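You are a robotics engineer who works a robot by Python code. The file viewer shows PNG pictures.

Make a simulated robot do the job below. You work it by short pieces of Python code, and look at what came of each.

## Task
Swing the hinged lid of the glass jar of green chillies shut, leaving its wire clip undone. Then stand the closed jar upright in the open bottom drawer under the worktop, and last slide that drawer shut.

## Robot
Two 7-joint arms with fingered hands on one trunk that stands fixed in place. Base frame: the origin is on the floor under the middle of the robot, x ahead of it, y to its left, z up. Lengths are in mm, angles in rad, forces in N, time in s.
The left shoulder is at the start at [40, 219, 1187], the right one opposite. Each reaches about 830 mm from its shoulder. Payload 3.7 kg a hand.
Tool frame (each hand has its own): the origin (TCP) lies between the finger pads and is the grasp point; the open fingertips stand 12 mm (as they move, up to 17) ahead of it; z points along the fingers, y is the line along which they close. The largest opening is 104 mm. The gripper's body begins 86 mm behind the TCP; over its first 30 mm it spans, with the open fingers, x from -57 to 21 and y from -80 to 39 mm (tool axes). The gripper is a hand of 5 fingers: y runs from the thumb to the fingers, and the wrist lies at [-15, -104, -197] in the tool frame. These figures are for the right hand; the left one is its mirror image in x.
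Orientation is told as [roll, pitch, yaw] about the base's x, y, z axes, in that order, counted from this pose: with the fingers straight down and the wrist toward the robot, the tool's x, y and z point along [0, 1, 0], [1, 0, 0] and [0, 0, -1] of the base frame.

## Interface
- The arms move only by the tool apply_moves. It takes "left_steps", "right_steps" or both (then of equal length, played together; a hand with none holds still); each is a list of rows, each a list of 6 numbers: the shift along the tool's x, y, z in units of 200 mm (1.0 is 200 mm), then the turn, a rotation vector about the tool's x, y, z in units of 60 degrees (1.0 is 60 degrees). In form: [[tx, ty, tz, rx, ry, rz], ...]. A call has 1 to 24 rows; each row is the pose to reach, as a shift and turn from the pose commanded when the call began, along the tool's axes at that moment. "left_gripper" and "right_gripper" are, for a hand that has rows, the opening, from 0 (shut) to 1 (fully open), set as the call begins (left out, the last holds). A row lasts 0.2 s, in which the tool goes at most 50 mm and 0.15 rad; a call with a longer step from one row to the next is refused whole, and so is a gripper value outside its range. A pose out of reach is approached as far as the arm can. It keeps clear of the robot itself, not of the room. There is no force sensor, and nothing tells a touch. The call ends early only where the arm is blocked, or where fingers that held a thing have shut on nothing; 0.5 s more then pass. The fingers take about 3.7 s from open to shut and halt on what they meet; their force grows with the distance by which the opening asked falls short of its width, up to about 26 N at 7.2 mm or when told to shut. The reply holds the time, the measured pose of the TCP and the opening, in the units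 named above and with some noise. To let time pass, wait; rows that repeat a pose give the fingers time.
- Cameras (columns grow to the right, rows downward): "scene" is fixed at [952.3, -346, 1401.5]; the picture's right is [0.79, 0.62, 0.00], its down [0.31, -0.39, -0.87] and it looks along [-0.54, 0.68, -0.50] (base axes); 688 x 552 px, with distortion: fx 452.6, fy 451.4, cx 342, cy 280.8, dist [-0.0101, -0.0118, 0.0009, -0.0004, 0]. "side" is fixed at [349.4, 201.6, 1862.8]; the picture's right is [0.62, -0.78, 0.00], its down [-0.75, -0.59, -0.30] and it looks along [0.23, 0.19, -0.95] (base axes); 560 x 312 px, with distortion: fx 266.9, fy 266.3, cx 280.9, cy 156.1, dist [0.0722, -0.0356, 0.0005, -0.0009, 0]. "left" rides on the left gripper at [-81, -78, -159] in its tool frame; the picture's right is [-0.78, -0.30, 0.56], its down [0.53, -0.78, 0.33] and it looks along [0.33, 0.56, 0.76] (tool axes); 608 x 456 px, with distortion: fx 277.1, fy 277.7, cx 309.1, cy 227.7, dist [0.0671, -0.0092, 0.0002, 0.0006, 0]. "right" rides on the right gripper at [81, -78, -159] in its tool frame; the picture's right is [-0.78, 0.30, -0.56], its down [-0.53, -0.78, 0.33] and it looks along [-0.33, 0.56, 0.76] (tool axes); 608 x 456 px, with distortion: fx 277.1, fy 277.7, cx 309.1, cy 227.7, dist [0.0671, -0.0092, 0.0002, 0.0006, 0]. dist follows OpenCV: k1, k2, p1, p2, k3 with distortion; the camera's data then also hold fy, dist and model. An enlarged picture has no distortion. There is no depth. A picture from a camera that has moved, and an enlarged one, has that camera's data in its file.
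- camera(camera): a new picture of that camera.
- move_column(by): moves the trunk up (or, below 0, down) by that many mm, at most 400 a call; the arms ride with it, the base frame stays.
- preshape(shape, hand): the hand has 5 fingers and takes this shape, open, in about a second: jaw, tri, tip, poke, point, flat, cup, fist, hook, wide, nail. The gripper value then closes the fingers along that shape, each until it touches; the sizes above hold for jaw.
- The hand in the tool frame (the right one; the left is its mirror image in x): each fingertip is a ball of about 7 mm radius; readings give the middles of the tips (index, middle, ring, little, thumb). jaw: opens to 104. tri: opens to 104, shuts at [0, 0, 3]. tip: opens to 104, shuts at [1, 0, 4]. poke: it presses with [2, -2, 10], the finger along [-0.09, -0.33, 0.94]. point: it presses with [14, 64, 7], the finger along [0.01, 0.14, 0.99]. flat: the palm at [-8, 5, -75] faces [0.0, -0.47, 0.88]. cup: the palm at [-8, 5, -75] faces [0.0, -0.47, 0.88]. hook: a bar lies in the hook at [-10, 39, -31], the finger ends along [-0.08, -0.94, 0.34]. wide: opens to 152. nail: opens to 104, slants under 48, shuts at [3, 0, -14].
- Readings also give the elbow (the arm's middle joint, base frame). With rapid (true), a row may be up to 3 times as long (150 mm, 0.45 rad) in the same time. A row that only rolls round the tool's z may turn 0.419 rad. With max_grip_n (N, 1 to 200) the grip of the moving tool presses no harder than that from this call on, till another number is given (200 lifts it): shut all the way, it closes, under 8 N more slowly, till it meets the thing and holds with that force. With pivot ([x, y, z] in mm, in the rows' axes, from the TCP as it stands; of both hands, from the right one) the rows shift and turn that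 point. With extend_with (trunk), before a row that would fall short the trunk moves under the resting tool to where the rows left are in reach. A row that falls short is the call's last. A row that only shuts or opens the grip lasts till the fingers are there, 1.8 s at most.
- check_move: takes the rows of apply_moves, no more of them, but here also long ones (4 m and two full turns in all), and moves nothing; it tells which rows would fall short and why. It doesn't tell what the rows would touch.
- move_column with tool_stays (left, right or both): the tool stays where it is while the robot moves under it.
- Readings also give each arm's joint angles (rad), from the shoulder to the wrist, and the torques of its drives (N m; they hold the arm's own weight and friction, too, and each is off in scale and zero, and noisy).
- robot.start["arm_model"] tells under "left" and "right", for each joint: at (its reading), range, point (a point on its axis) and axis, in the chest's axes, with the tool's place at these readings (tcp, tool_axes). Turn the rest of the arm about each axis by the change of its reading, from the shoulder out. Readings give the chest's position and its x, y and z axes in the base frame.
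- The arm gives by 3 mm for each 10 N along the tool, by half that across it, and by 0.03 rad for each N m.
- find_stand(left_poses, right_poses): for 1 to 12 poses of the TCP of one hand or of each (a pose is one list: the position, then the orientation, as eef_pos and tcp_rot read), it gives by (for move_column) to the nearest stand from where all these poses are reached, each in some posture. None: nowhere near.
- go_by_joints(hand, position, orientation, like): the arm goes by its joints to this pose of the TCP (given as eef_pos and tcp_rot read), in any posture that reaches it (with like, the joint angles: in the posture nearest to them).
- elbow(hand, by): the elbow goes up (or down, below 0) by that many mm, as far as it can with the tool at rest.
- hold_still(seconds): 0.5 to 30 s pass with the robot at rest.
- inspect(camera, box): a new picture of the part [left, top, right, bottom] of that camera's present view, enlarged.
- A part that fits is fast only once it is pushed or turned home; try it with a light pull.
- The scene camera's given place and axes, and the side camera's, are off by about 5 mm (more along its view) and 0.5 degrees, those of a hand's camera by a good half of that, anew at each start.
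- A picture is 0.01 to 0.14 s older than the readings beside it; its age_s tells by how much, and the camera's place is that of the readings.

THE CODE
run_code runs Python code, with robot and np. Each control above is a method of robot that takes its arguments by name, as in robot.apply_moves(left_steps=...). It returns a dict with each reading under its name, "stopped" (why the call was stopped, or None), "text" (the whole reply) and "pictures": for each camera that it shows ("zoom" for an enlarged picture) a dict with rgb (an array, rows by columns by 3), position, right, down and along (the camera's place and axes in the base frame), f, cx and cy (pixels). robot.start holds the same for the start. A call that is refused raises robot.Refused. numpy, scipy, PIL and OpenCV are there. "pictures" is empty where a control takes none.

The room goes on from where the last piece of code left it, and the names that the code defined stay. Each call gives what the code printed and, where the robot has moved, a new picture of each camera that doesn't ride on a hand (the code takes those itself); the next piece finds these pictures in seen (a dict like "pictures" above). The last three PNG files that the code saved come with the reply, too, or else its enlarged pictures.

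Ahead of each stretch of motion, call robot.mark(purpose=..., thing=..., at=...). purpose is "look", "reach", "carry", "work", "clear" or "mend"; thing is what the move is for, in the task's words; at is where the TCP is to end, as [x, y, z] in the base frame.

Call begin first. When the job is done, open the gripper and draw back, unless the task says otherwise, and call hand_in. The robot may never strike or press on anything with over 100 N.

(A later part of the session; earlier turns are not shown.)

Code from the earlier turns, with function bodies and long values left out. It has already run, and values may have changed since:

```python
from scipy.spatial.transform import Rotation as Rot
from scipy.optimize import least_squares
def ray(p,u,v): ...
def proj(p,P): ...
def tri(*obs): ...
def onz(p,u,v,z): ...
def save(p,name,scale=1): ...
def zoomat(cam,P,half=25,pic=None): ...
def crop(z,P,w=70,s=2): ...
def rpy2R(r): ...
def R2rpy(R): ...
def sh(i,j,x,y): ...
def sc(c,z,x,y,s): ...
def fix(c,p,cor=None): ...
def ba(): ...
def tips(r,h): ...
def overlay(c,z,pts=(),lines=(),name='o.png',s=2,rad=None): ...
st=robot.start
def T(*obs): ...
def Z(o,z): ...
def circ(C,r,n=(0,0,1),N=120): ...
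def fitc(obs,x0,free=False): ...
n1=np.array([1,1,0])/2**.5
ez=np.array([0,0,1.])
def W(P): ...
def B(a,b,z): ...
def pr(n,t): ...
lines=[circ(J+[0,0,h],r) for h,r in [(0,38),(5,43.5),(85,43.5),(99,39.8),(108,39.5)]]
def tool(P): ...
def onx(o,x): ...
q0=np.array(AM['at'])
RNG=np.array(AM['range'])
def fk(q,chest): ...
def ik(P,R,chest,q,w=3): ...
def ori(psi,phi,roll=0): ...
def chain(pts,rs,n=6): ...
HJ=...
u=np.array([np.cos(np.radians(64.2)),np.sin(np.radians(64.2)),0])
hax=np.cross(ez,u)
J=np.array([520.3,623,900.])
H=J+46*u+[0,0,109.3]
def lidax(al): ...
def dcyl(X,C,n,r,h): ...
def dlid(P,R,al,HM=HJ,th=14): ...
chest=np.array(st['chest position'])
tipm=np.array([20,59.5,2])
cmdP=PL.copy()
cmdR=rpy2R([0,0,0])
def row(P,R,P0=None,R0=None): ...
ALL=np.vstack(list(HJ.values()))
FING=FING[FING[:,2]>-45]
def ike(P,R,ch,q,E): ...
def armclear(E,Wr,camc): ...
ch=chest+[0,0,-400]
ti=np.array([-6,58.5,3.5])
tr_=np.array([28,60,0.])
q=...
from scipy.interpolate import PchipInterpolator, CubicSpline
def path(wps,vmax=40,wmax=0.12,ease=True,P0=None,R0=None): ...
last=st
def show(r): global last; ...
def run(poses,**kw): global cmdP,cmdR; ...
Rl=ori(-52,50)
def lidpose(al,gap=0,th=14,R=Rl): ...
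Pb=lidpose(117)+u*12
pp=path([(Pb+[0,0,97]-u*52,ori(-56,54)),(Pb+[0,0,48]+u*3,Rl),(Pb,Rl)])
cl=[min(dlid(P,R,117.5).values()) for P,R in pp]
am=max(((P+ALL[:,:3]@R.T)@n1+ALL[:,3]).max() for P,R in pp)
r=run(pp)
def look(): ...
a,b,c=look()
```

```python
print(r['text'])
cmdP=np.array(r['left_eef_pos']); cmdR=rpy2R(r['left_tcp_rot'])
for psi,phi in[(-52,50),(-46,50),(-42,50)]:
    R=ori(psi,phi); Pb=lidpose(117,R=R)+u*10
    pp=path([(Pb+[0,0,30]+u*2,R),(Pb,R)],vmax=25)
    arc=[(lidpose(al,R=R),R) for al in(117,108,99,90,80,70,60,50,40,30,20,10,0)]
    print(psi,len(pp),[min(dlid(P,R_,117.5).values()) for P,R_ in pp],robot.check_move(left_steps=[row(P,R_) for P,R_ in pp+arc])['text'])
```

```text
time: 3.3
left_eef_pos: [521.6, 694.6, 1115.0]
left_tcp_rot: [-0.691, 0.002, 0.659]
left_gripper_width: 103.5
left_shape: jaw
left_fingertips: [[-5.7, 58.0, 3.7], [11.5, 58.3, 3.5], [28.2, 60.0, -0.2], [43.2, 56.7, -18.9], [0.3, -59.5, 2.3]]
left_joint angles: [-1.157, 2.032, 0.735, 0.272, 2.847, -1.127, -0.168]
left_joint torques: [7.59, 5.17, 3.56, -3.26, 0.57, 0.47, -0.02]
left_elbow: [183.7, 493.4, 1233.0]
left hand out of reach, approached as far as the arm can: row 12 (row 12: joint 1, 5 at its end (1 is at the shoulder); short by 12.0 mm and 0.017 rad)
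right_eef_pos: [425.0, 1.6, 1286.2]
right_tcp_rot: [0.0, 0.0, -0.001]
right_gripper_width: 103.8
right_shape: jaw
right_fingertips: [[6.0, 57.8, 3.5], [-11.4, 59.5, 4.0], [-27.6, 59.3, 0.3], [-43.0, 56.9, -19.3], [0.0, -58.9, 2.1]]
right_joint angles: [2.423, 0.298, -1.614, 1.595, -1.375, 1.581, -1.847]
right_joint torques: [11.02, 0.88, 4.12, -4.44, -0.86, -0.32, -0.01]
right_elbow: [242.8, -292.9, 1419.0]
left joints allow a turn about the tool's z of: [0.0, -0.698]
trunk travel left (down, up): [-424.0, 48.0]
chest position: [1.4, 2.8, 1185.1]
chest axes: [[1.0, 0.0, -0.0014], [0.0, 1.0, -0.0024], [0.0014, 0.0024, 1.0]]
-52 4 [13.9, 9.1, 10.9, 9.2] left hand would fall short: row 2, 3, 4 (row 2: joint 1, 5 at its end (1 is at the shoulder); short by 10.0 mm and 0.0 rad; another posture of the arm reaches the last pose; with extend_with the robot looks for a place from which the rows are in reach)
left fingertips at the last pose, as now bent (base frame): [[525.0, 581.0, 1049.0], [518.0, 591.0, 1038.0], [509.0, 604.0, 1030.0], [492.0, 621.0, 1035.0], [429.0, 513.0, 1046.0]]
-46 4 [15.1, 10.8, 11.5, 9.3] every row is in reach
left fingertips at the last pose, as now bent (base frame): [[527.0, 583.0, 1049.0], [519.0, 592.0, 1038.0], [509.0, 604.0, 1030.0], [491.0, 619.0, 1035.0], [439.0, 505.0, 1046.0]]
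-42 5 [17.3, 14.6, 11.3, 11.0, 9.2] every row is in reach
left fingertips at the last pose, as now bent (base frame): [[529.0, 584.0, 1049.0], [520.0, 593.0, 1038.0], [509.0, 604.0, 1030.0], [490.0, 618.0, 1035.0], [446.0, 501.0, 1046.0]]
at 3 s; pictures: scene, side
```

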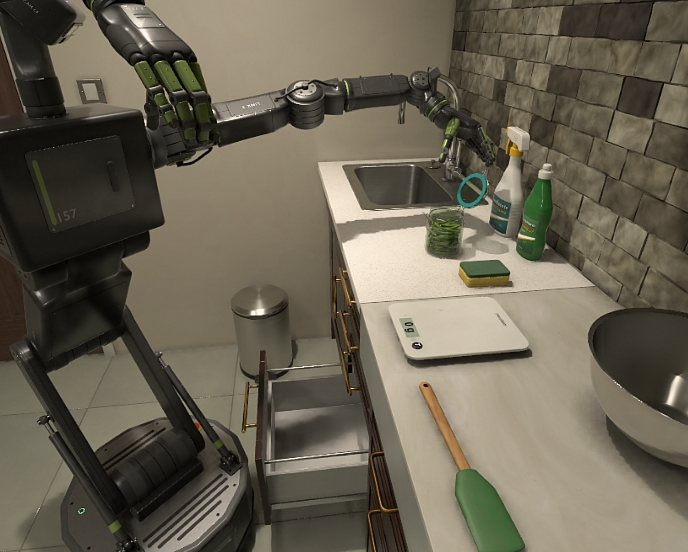

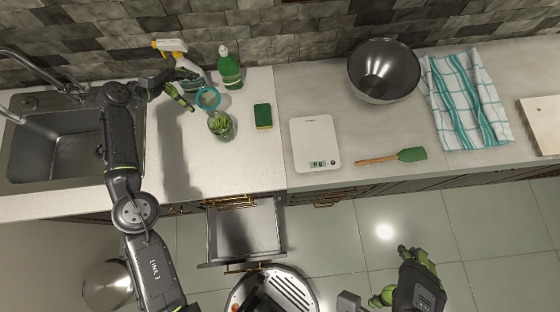

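```python
def chk(poses):
    t=robot.check_move(left_steps=[row(P,R_) for P,R_ in poses])['text'].split('\n')[0]; return t
def run(poses,check=True,**kw):
    global cmdP,cmdR
    assert len(poses)<=24,len(poses)
    if check:
        t=chk(poses); assert t.startswith('every row'),t
    r=robot.apply_moves(left_steps=[row(P,R) for P,R in poses],**kw); cmdP,cmdR=np.array(poses[-1][0]),poses[-1][1]; show(r)
    extra(r); return r
def extra(r):
    for l in r['text'].split('\n'):
        if not l.startswith(('time','left_','right_','trunk travel','chest')): print('  !!',l)
Rl=ori(-44,50); Pb=lidpose(117,R=Rl)+u*10
pp=path([(Pb+[0,0,30]+u*2,Rl),(Pb,Rl)],vmax=25)
arc=[(lidpose(al,R=Rl),Rl) for al in(117,90,60,30,0)]
Rg=ori(-50,28,0); Pg=J+[0,0,56]+Rg[:,2]*8
Rd=ori(-85,28,0)
later=[(Pg-Rg[:,2]*80+[0,0,20],Rg),(Pg,Rg),(Pg+[0,0,50],Rg),(B(450,40,1000),ori(-60,28,0)),(B(450,0,760),Rd),(B(500,0,640),Rd)]
print(chk(pp+arc+later))
robot.mark(purpose='reach',thing='hinged lid of the glass jar',at=[float(x) for x in Pb])
r=run(pp)
a,b,c=look(); overlay('scene',a,tips(r,'left'),name='o1.png',rad=7); save(b,'o2.png',2); overlay('left',c,lines=lines,name='o3.png')
```

```text
every row is in reach
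t 4.7 stopped None pos [524.3, 691.9, 1056.2] err [-2.2 -0.9 -1.8] roterr [-0.001 -0.002 -0.007] w 103.5
 q [-0.951, 1.852, 0.592, 0.745, 2.644, -0.731, 0.037] tau [6.51, 7.86, 7.41, -3.08, 0.4, 0.52, -0.08] elbow [ 463.9  274.  1231.1] chest [1.5, 3.0, 1185.1] [-424.0, 48.0]
  !! left joints allow a turn about the tool's z of: [0.175, -0.873]
at 5 s; pictures: scene, side, o1.png, o2.png, o3.png
```

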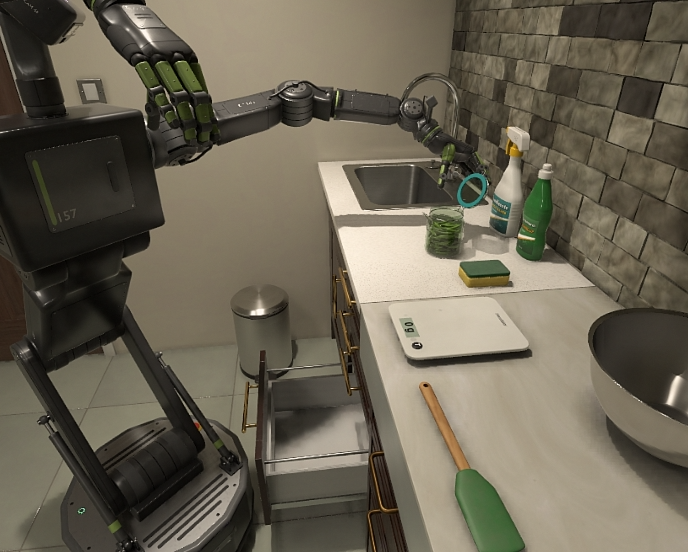

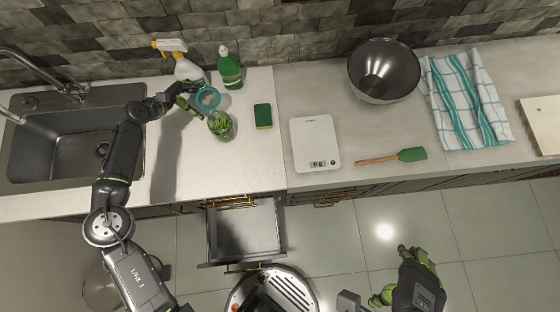

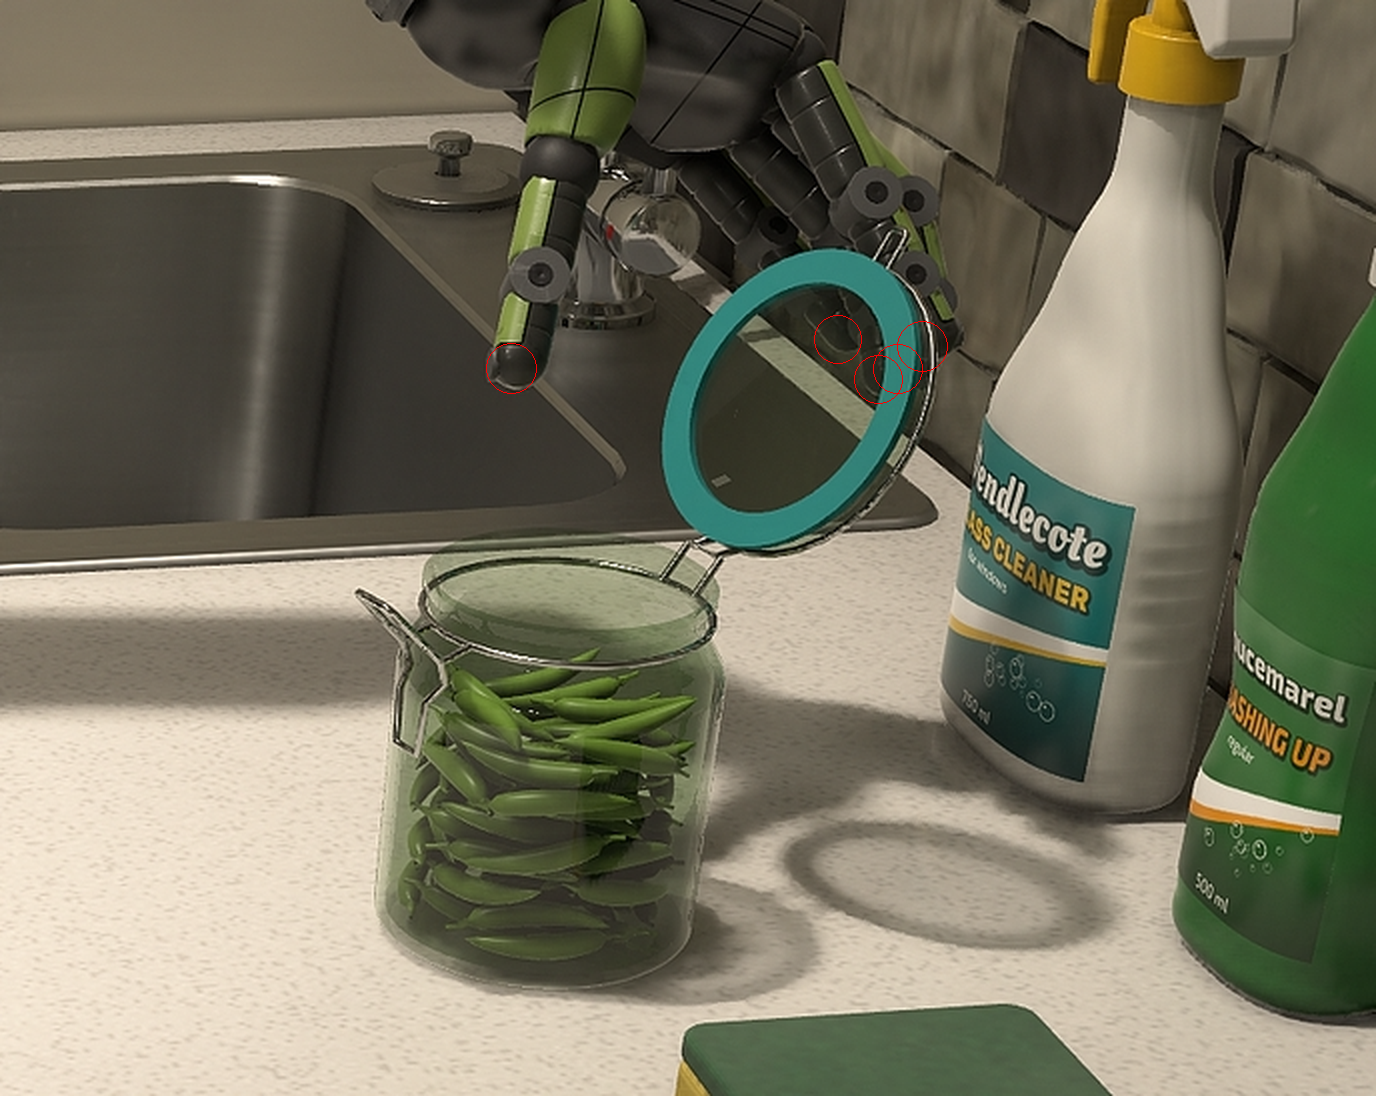

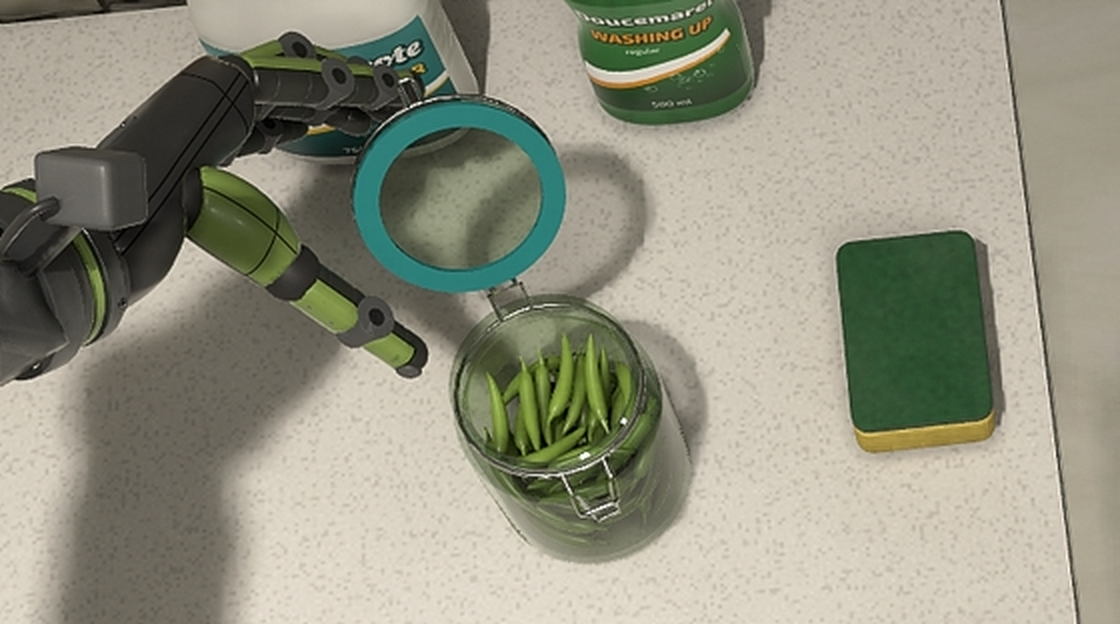

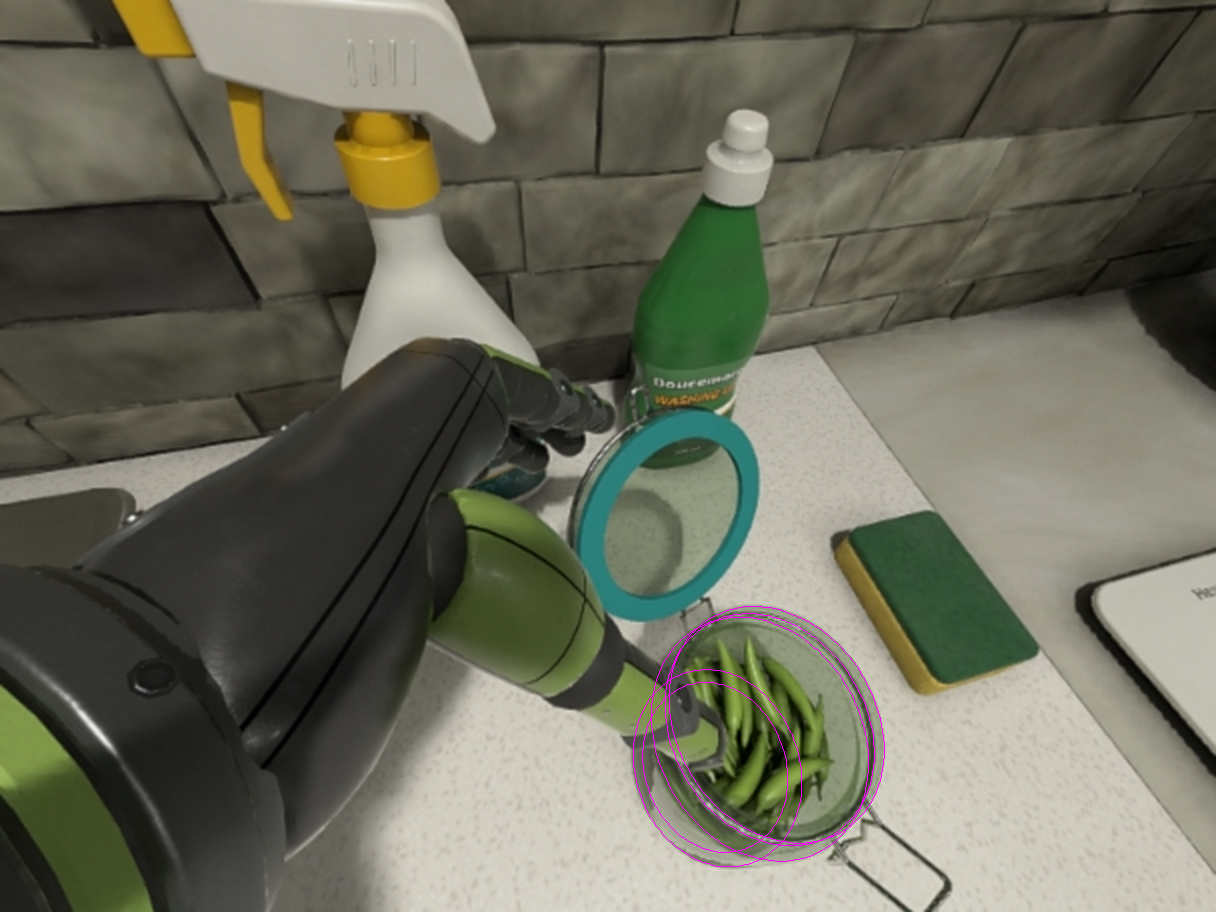

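```python
cmdP=cmdP+[-1.3,-0.5,-1.2]
arc=[(lidpose(117,R=Rl)+u*3,Rl)]+[(lidpose(al,R=Rl),Rl) for al in(115,110,104,98,92,86,80,73,66,60)]
robot.mark(purpose='work',thing='hinged lid of the glass jar',at=[float(x) for x in lidpose(0,R=Rl)])
r=run(arc)
a,b,c=look(); overlay('scene',a,tips(r,'left'),lines=lines[1:5:3],name='o1.png',rad=7); save(b,'o2.png',2); overlay('left',c,lines=lines[1:5:3],name='o3.png')
```

```text
t 7.9 stopped None pos [498.4, 603.8, 1087.8] err [-0.6  1.3 -0.9] roterr [-0.001 -0.001 -0.002] w 103.6
 q [-0.253, 1.485, 0.513, 1.381, 1.583, -0.904, 0.768] tau [5.08, 11.34, 10.16, 0.77, 0.04, 0.82, -0.01] elbow [ 418.5  340.8 1162.9] chest [1.3, 2.8, 1185.6] [-424.0, 48.0]
  !! left joints allow a turn about the tool's z of: [1.396, -1.745]
at 8 s; pictures: scene, side, o1.png, o2.png, o3.png
```

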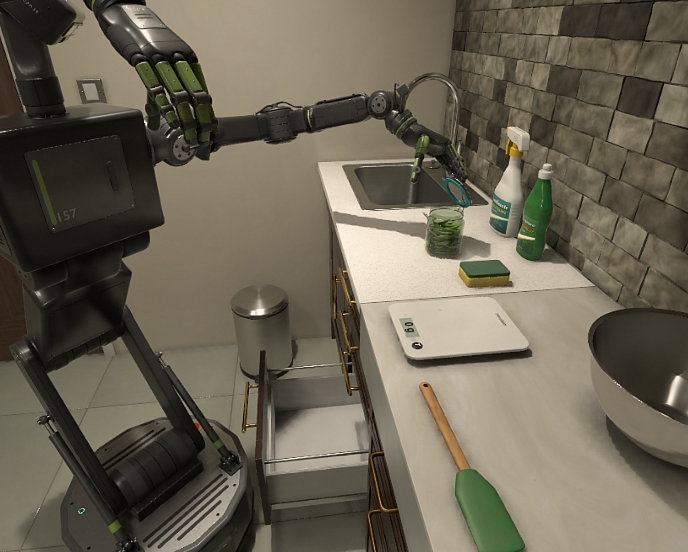

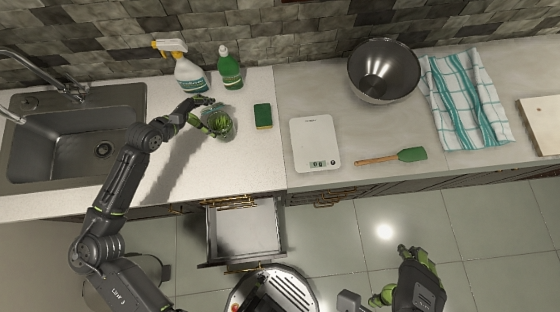

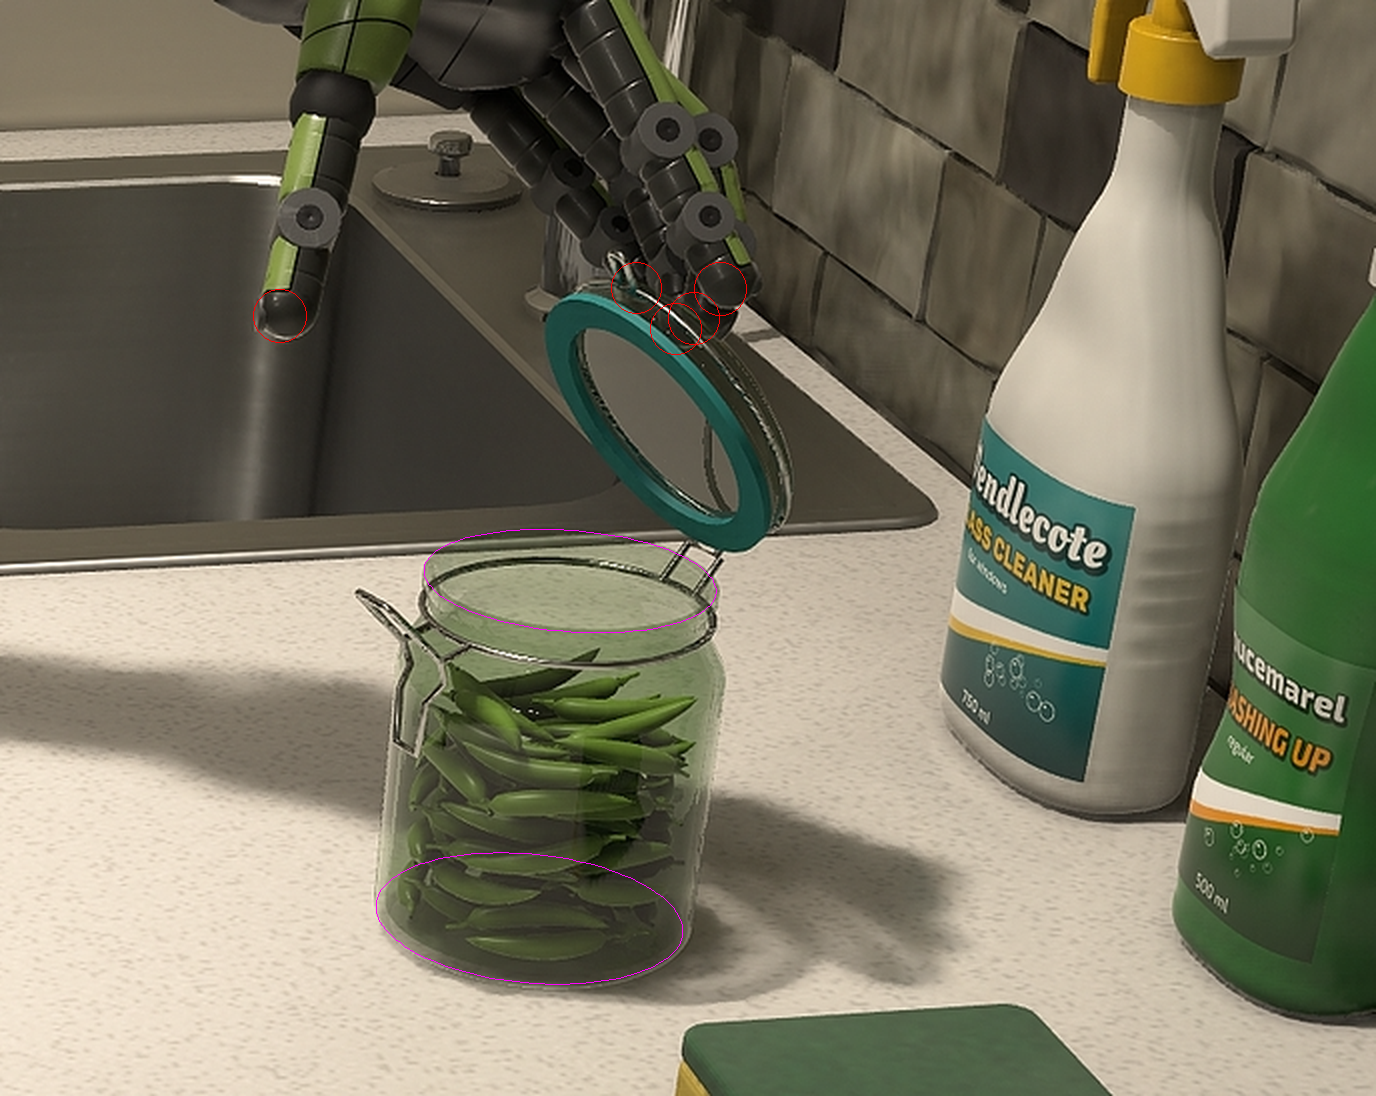

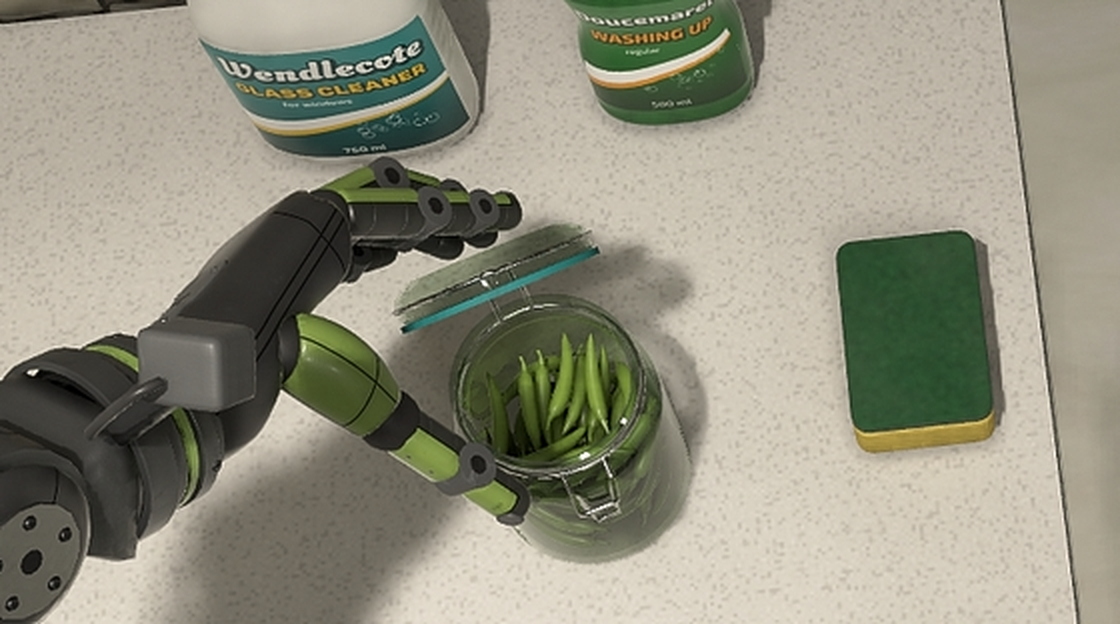

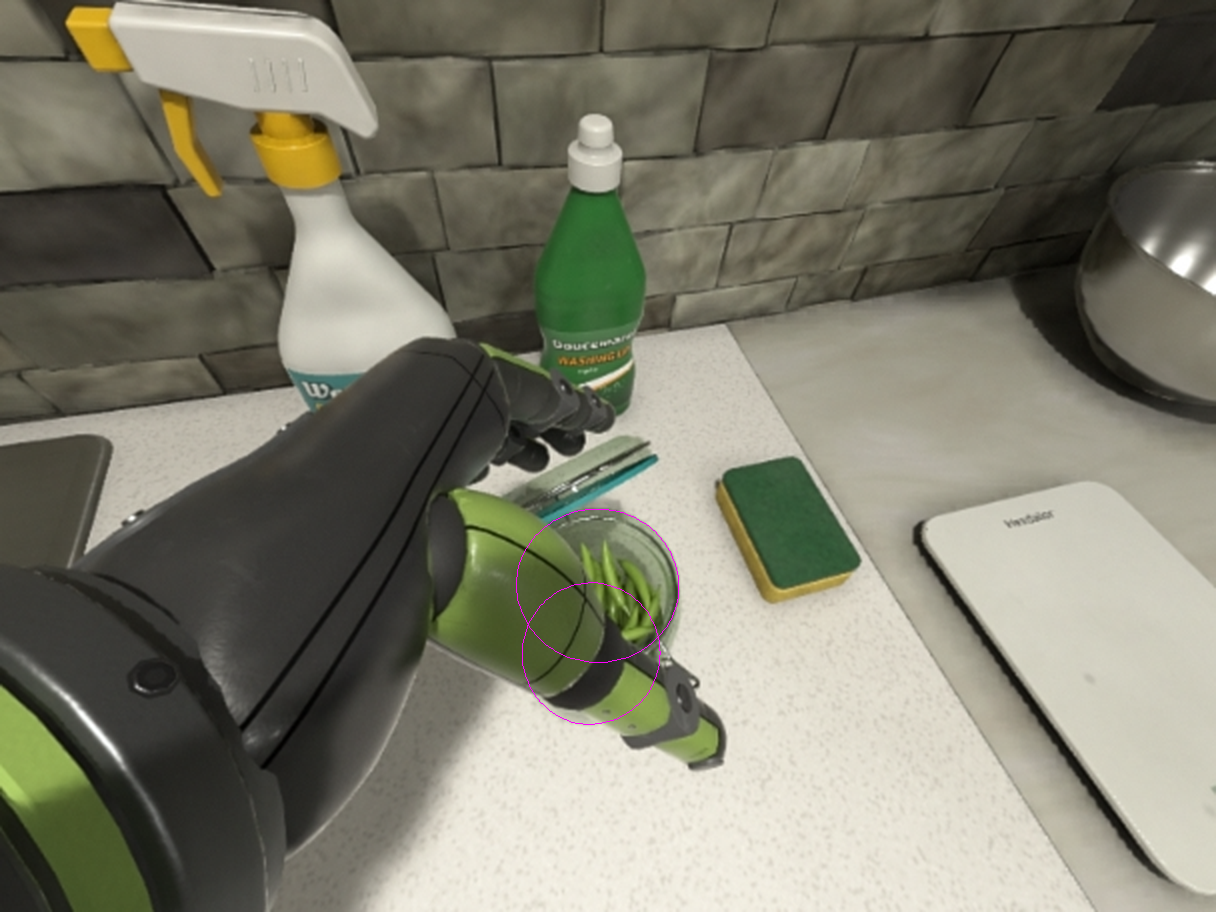

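```python
arc=[(lidpose(al,R=Rl),Rl) for al in(54,46,38,30,22,15,9,5,2,0.5)]
r=run(arc)
a,b,c=look(); a=robot.inspect(camera='scene',box=[400,185,490,265])['pictures']['zoom']
overlay('scene',a,tips(r,'left'),lines=[circ(J+[0,0,109],42.6),circ(J+[0,0,5],45)],name='o1.png',rad=7); save(b,'o2.png',2); save(c,'o3.png',2)
print(r['left_fingertips'])
```

```text
t 10.2 stopped None pos [483.0, 547.3, 1049.8] err [-2.4  0.2  0.9] roterr [-0.001 -0.003 -0.006] w 103.6
 q [-0.3, 1.281, 0.614, 1.667, 1.293, -0.97, 0.969] tau [4.47, 10.54, 9.62, 1.12, -0.01, 0.85, -0.05] elbow [ 398.   348.2 1109.3] chest [1.2, 2.6, 1185.6] [-424.0, 48.0]
  !! left joints allow a turn about the tool's z of: [1.92, -2.269]
[[-5.9, 59.2, 2.7], [11.5, 58.3, 3.5], [26.5, 60.1, 0.3], [43.2, 56.7, -18.9], [0.3, -59.5, 2.3]]
at 10 s; pictures: scene, side, o1.png, o2.png, o3.png
```

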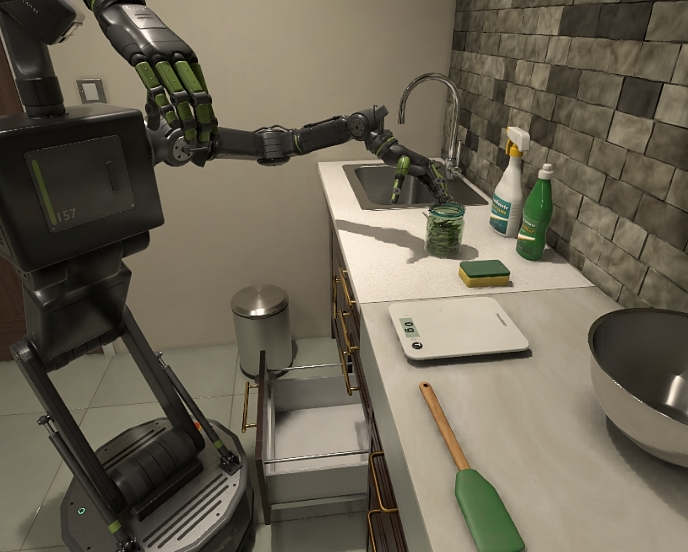

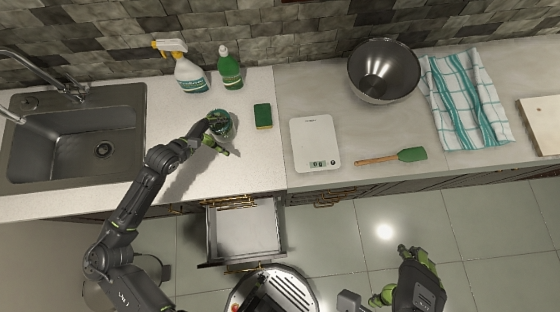

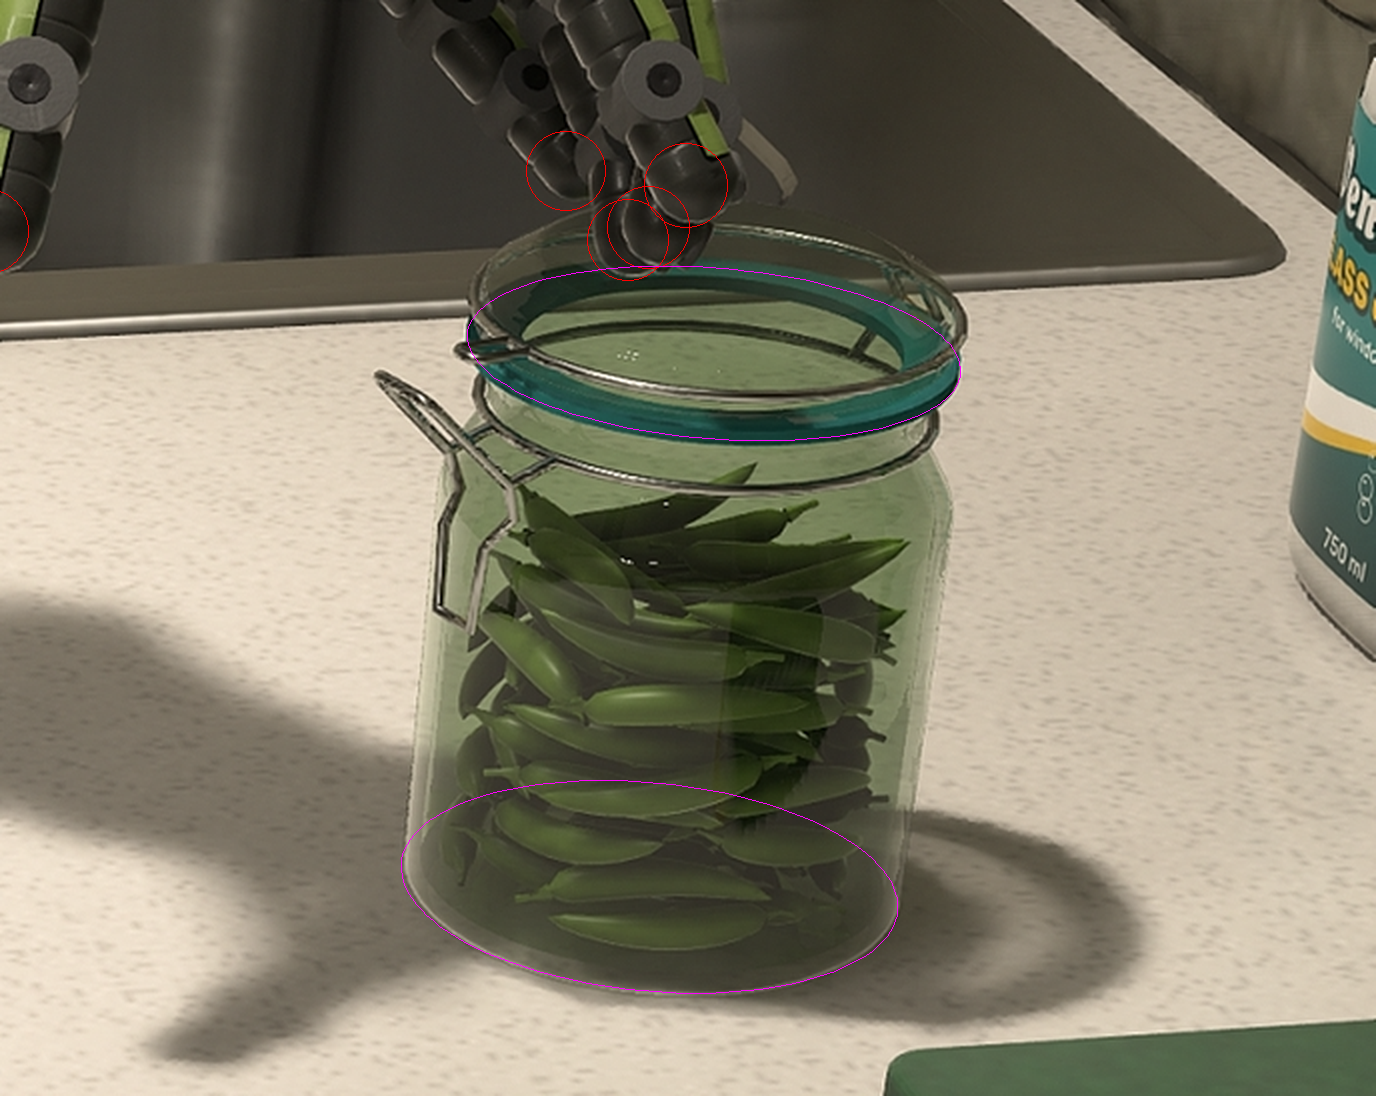

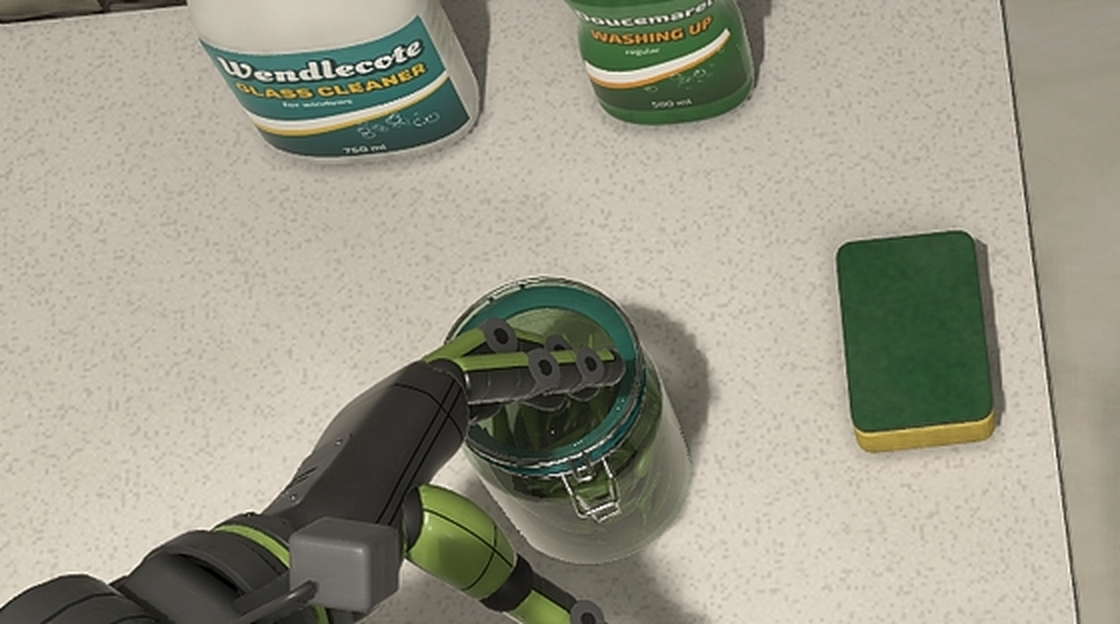

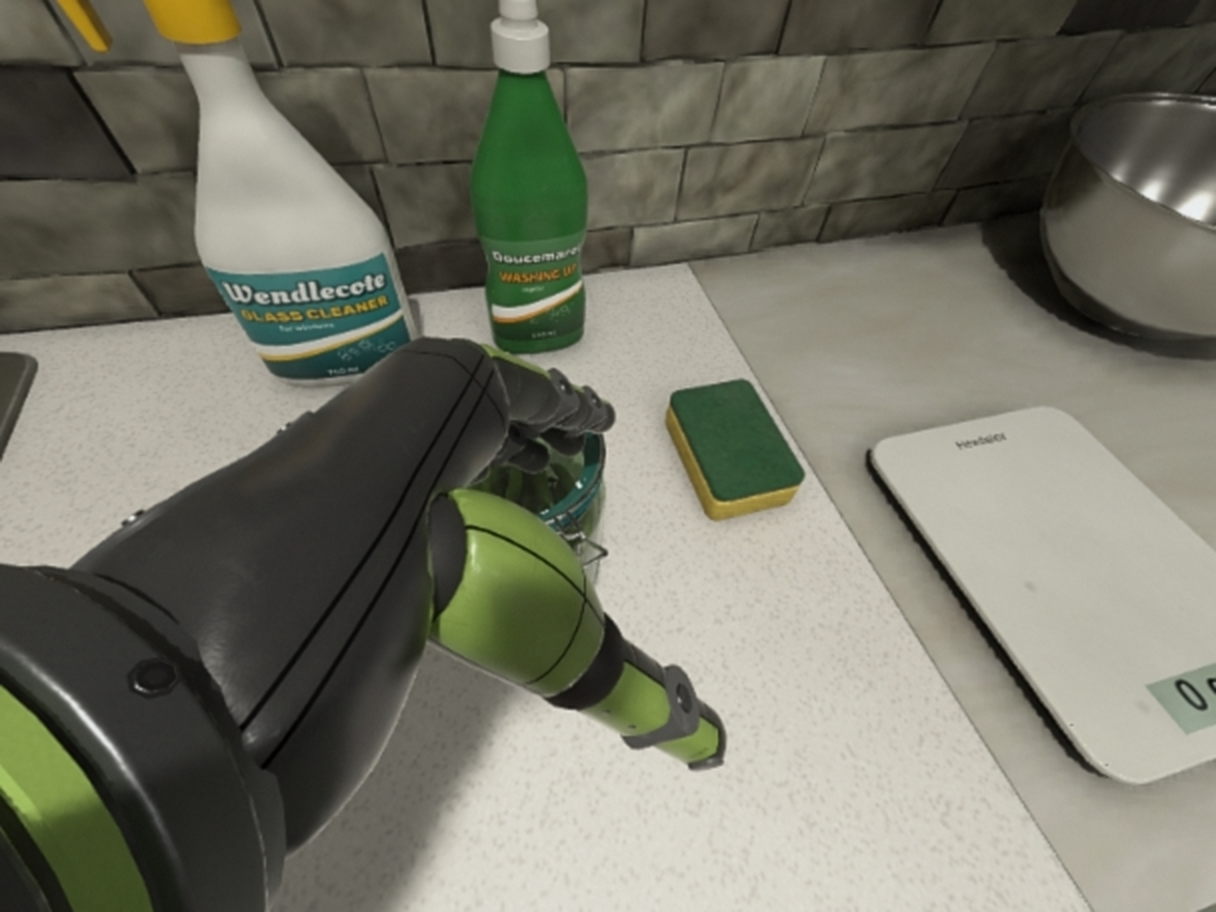

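```python
CLIP=np.vstack([chain([J-u*42+[0,0,97]+s*hax*9,J-u*52+[0,0,97]+s*hax*9,J-u*71+[0,0,117]+s*hax*6],[2,2,2]) for s in(-1,1)]+[chain([J-u*52+[0,0,97]+s*hax*9,J-u*52+[0,0,65]+s*hax*5],[2,2]) for s in(-1,1)])
def djar(P,R,HM=HJ):
    o={}
    for k,S in HM.items():
        X=P+S[:,:3]@R.T
        d=np.minimum(dcyl(X,J,ez,45,86),dcyl(X,J+[0,0,86],ez,43,39))-S[:,3]
        dc=(np.linalg.norm(X[:,None]-CLIP[None,:,:3],axis=2).min(1)-2-S[:,3]).min()
        o[k]=(round(float(d.min()),1),round(float(dc)),round(float(X[d.argmin(),2]-900)),round(float((X[:,2]-S[:,3]).min()-900)))
    return o
def opened(w):
    o={}
    for k,S in HJ.items():
        S=S.copy()
        if k in('index','middle','ring','little','thumb'):
            t=(S[:,2]-S[0,2])/(S[-1,2]-S[0,2]); S[:,1]+=t*(w-104)/2*(-1 if k=='thumb' else 1); S[:,2]-=t*max(0,w-104)/48*16
        o[k]=S
    return o
for phi,dep,h in[(28,8,56),(25,12,57),(22,14,58)]:
    Rg=ori(-50,phi,3); Pg=J+[0,0,h]+Rg[:,2]*dep
    for w in(152,110,100,90): print(phi,w,djar(Pg,Rg,opened(w)))
```

```text
28 152 {'index': (6.5, 85, 91, 61), 'middle': (21.7, 98, 83, 45), 'ring': (30.1, 108, 64, 32), 'little': (35.0, 119, 43, 28), 'thumb': (13.1, 30, 81, 47), 'palm': (10.9, 76, 102, 42), 'wrist': (52.4, 90, 100, 62), 'cam': (94.1, 124, 192, 132)}
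28 110 {'index': (-3.8, 81, 80, 53), 'middle': (10.8, 98, 45, 38), 'ring': (12.8, 108, 32, 25), 'little': (17.1, 115, 28, 20), 'thumb': (-0.6, 12, 67, 41), 'palm': (10.9, 76, 102, 42), 'wrist': (52.4, 90, 100, 62), 'cam': (94.1, 124, 192, 132)}
28 100 {'index': (-6.6, 79, 79, 52), 'middle': (5.9, 98, 44, 37), 'ring': (7.7, 106, 31, 24), 'little': (12.0, 112, 26, 19), 'thumb': (-4.1, 10, 63, 41), 'palm': (10.9, 76, 102, 42), 'wrist': (52.4, 90, 100, 62), 'cam': (94.1, 124, 192, 132)}
28 90 {'index': (-9.0, 78, 77, 52), 'middle': (1.0, 94, 43, 36), 'ring': (2.8, 101, 30, 23), 'little': (7.7, 109, 26, 19), 'thumb': (-7.6, 8, 63, 41), 'palm': (10.9, 76, 102, 42), 'wrist': (52.4, 90, 100, 62), 'cam': (94.1, 124, 192, 132)}
25 152 {'index': (4.7, 84, 88, 60), 'middle': (19.8, 97, 79, 44), 'ring': (27.5, 107, 60, 31), 'little': (31.8, 118, 40, 25), 'thumb': (11.6, 28, 78, 46), 'palm': (9.6, 75, 98, 36), 'wrist': (50.3, 89, 93, 55), 'cam': (92.7, 124, 185, 124)}
25 110 {'index': (-4.7, 80, 78, 53), 'middle': (11.2, 97, 44, 37), 'ring': (12.5, 107, 31, 24), 'little': (14.6, 113, 28, 18), 'thumb': (-1.8, 10, 65, 41), 'palm': (9.6, 75, 98, 36), 'wrist': (50.3, 89, 93, 55), 'cam': (92.7, 124, 185, 124)}
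25 100 {'index': (-7.5, 79, 78, 52), 'middle': (6.6, 97, 43, 36), 'ring': (7.5, 105, 30, 23), 'little': (9.8, 110, 25, 17), 'thumb': (-5.3, 7, 65, 40), 'palm': (9.6, 75, 98, 36), 'wrist': (50.3, 89, 93, 55), 'cam': (92.7, 124, 185, 124)}
25 90 {'index': (-9.9, 77, 77, 52), 'middle': (1.7, 93, 43, 36), 'ring': (2.5, 100, 29, 22), 'little': (5.3, 107, 24, 17), 'thumb': (-8.6, 7, 62, 41), 'palm': (9.6, 75, 98, 36), 'wrist': (50.3, 89, 93, 55), 'cam': (92.7, 124, 185, 124)}
22 152 {'index': (4.4, 84, 87, 60), 'middle': (19.2, 97, 76, 44), 'ring': (26.1, 107, 57, 30), 'little': (29.7, 118, 37, 23), 'thumb': (11.0, 27, 76, 46), 'palm': (9.3, 76, 94, 32), 'wrist': (49.9, 89, 87, 49), 'cam': (93.0, 126, 180, 117)}
22 110 {'index': (-4.9, 81, 77, 54), 'middle': (11.6, 97, 45, 38), 'ring': (12.5, 107, 31, 24), 'little': (13.0, 112, 26, 17), 'thumb': (-2.3, 8, 68, 42), 'palm': (9.3, 76, 94, 32), 'wrist': (49.9, 89, 87, 49), 'cam': (93.0, 126, 180, 117)}
22 100 {'index': (-7.7, 79, 77, 53), 'middle': (7.1, 97, 44, 37), 'ring': (7.6, 104, 30, 23), 'little': (8.3, 109, 25, 16), 'thumb': (-5.9, 6, 64, 41), 'palm': (9.3, 76, 94, 32), 'wrist': (49.9, 89, 87, 49), 'cam': (93.0, 126, 180, 117)}
22 90 {'index': (-10.2, 77, 77, 53), 'middle': (2.2, 92, 44, 37), 'ring': (2.6, 100, 30, 23), 'little': (3.9, 106, 23, 16), 'thumb': (-9.0, 5, 61, 42), 'palm': (9.3, 76, 94, 32), 'wrist': (49.9, 89, 87, 49), 'cam': (93.0, 126, 180, 117)}
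at 10 s; pictures: none, as the robot has not moved
```

```python
Rg=ori(-51,25,3); Pg=J+[0,0,55]+Rg[:,2]*13+Rg[:,1]*1.5
Ppre=Pg-Rg[:,2]*75+[0,0,8]
pp=path([(cmdP+[-4,12,16],ori(-45,49)),(np.array([470,625,1048.]),ori(-49,37,1)),(Ppre,Rg)],vmax=32)
for P,R in pp:
    d=djar(P,R); print(P.round(),min(v[0] for v in d.values()),min(v[1] for v in d.values()))
print(chk(pp+[(Pg,Rg)]))
assert all(min(v[0] for v in djar(P,R).values())>3 for P,R in pp)
robot.mark(purpose='reach',thing='glass jar of green chillies',at=[float(x) for x in Pg])
r=run(pp)
r=robot.preshape(shape='wide',hand='left'); show(r); print(r['left_fingertips'])
a,b,c=look(); a=robot.inspect(camera='scene',box=[370,170,490,270])['pictures']['zoom']
JL=[circ(J+[0,0,109],42.6),circ(J+[0,0,5],45)]
overlay('scene',a,tips(r,'left'),lines=JL,name='o1.png',rad=7); save(b,'o2.png',2); overlay('left',c,lines=JL,name='o3.png')
```

```text
[ 483.  553. 1060.] 9.5 43
[ 478.  574. 1063.] 12.4 55
[ 472.  604. 1056.] 3.9 57
[ 470.  632. 1044.] 4.5 60
[ 475.  652. 1021.] 11.4 61
[ 481.  663. 1000.] 22.5 57
[485. 667. 989.] 26.7 58
every row is in reach
t 12.1 stopped None pos [483.5, 667.3, 989.1] err [-1.5  0.6 -0.1] roterr [-0.001  0.001  0.   ] w 103.6
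 q [0.377, 1.075, 0.342, 0.677, 1.908, -1.129, -0.113] tau [5.34, 11.54, 5.48, 4.61, 0.71, 0.29, -0.02] elbow [ 433.6  275.3 1057.8] chest [1.5, 3.1, 1186.9] [-424.0, 48.0]
  !! left joints allow a turn about the tool's z of: [0.175, -1.222]
t 13.0 stopped None pos [483.5, 667.5, 988.9] err [-1.5  0.8 -0.3] roterr [-0.     0.001  0.001] w 151.4
 q [0.375, 1.075, 0.342, 0.679, 1.906, -1.126, -0.112] tau [5.51, 11.85, 5.23, 4.32, 0.76, 0.26, -0.03] elbow [ 433.6  275.3 1057.8] chest [1.4, 3.1, 1186.8] [-424.0, 48.0]
[[-6.0, 82.3, -13.5], [10.6, 81.5, -13.2], [27.9, 79.4, -12.8], [43.9, 71.9, -32.9], [-2.2, -83.3, -13.4]]
at 13 s; pictures: scene, side, o1.png, o2.png, o3.png
```

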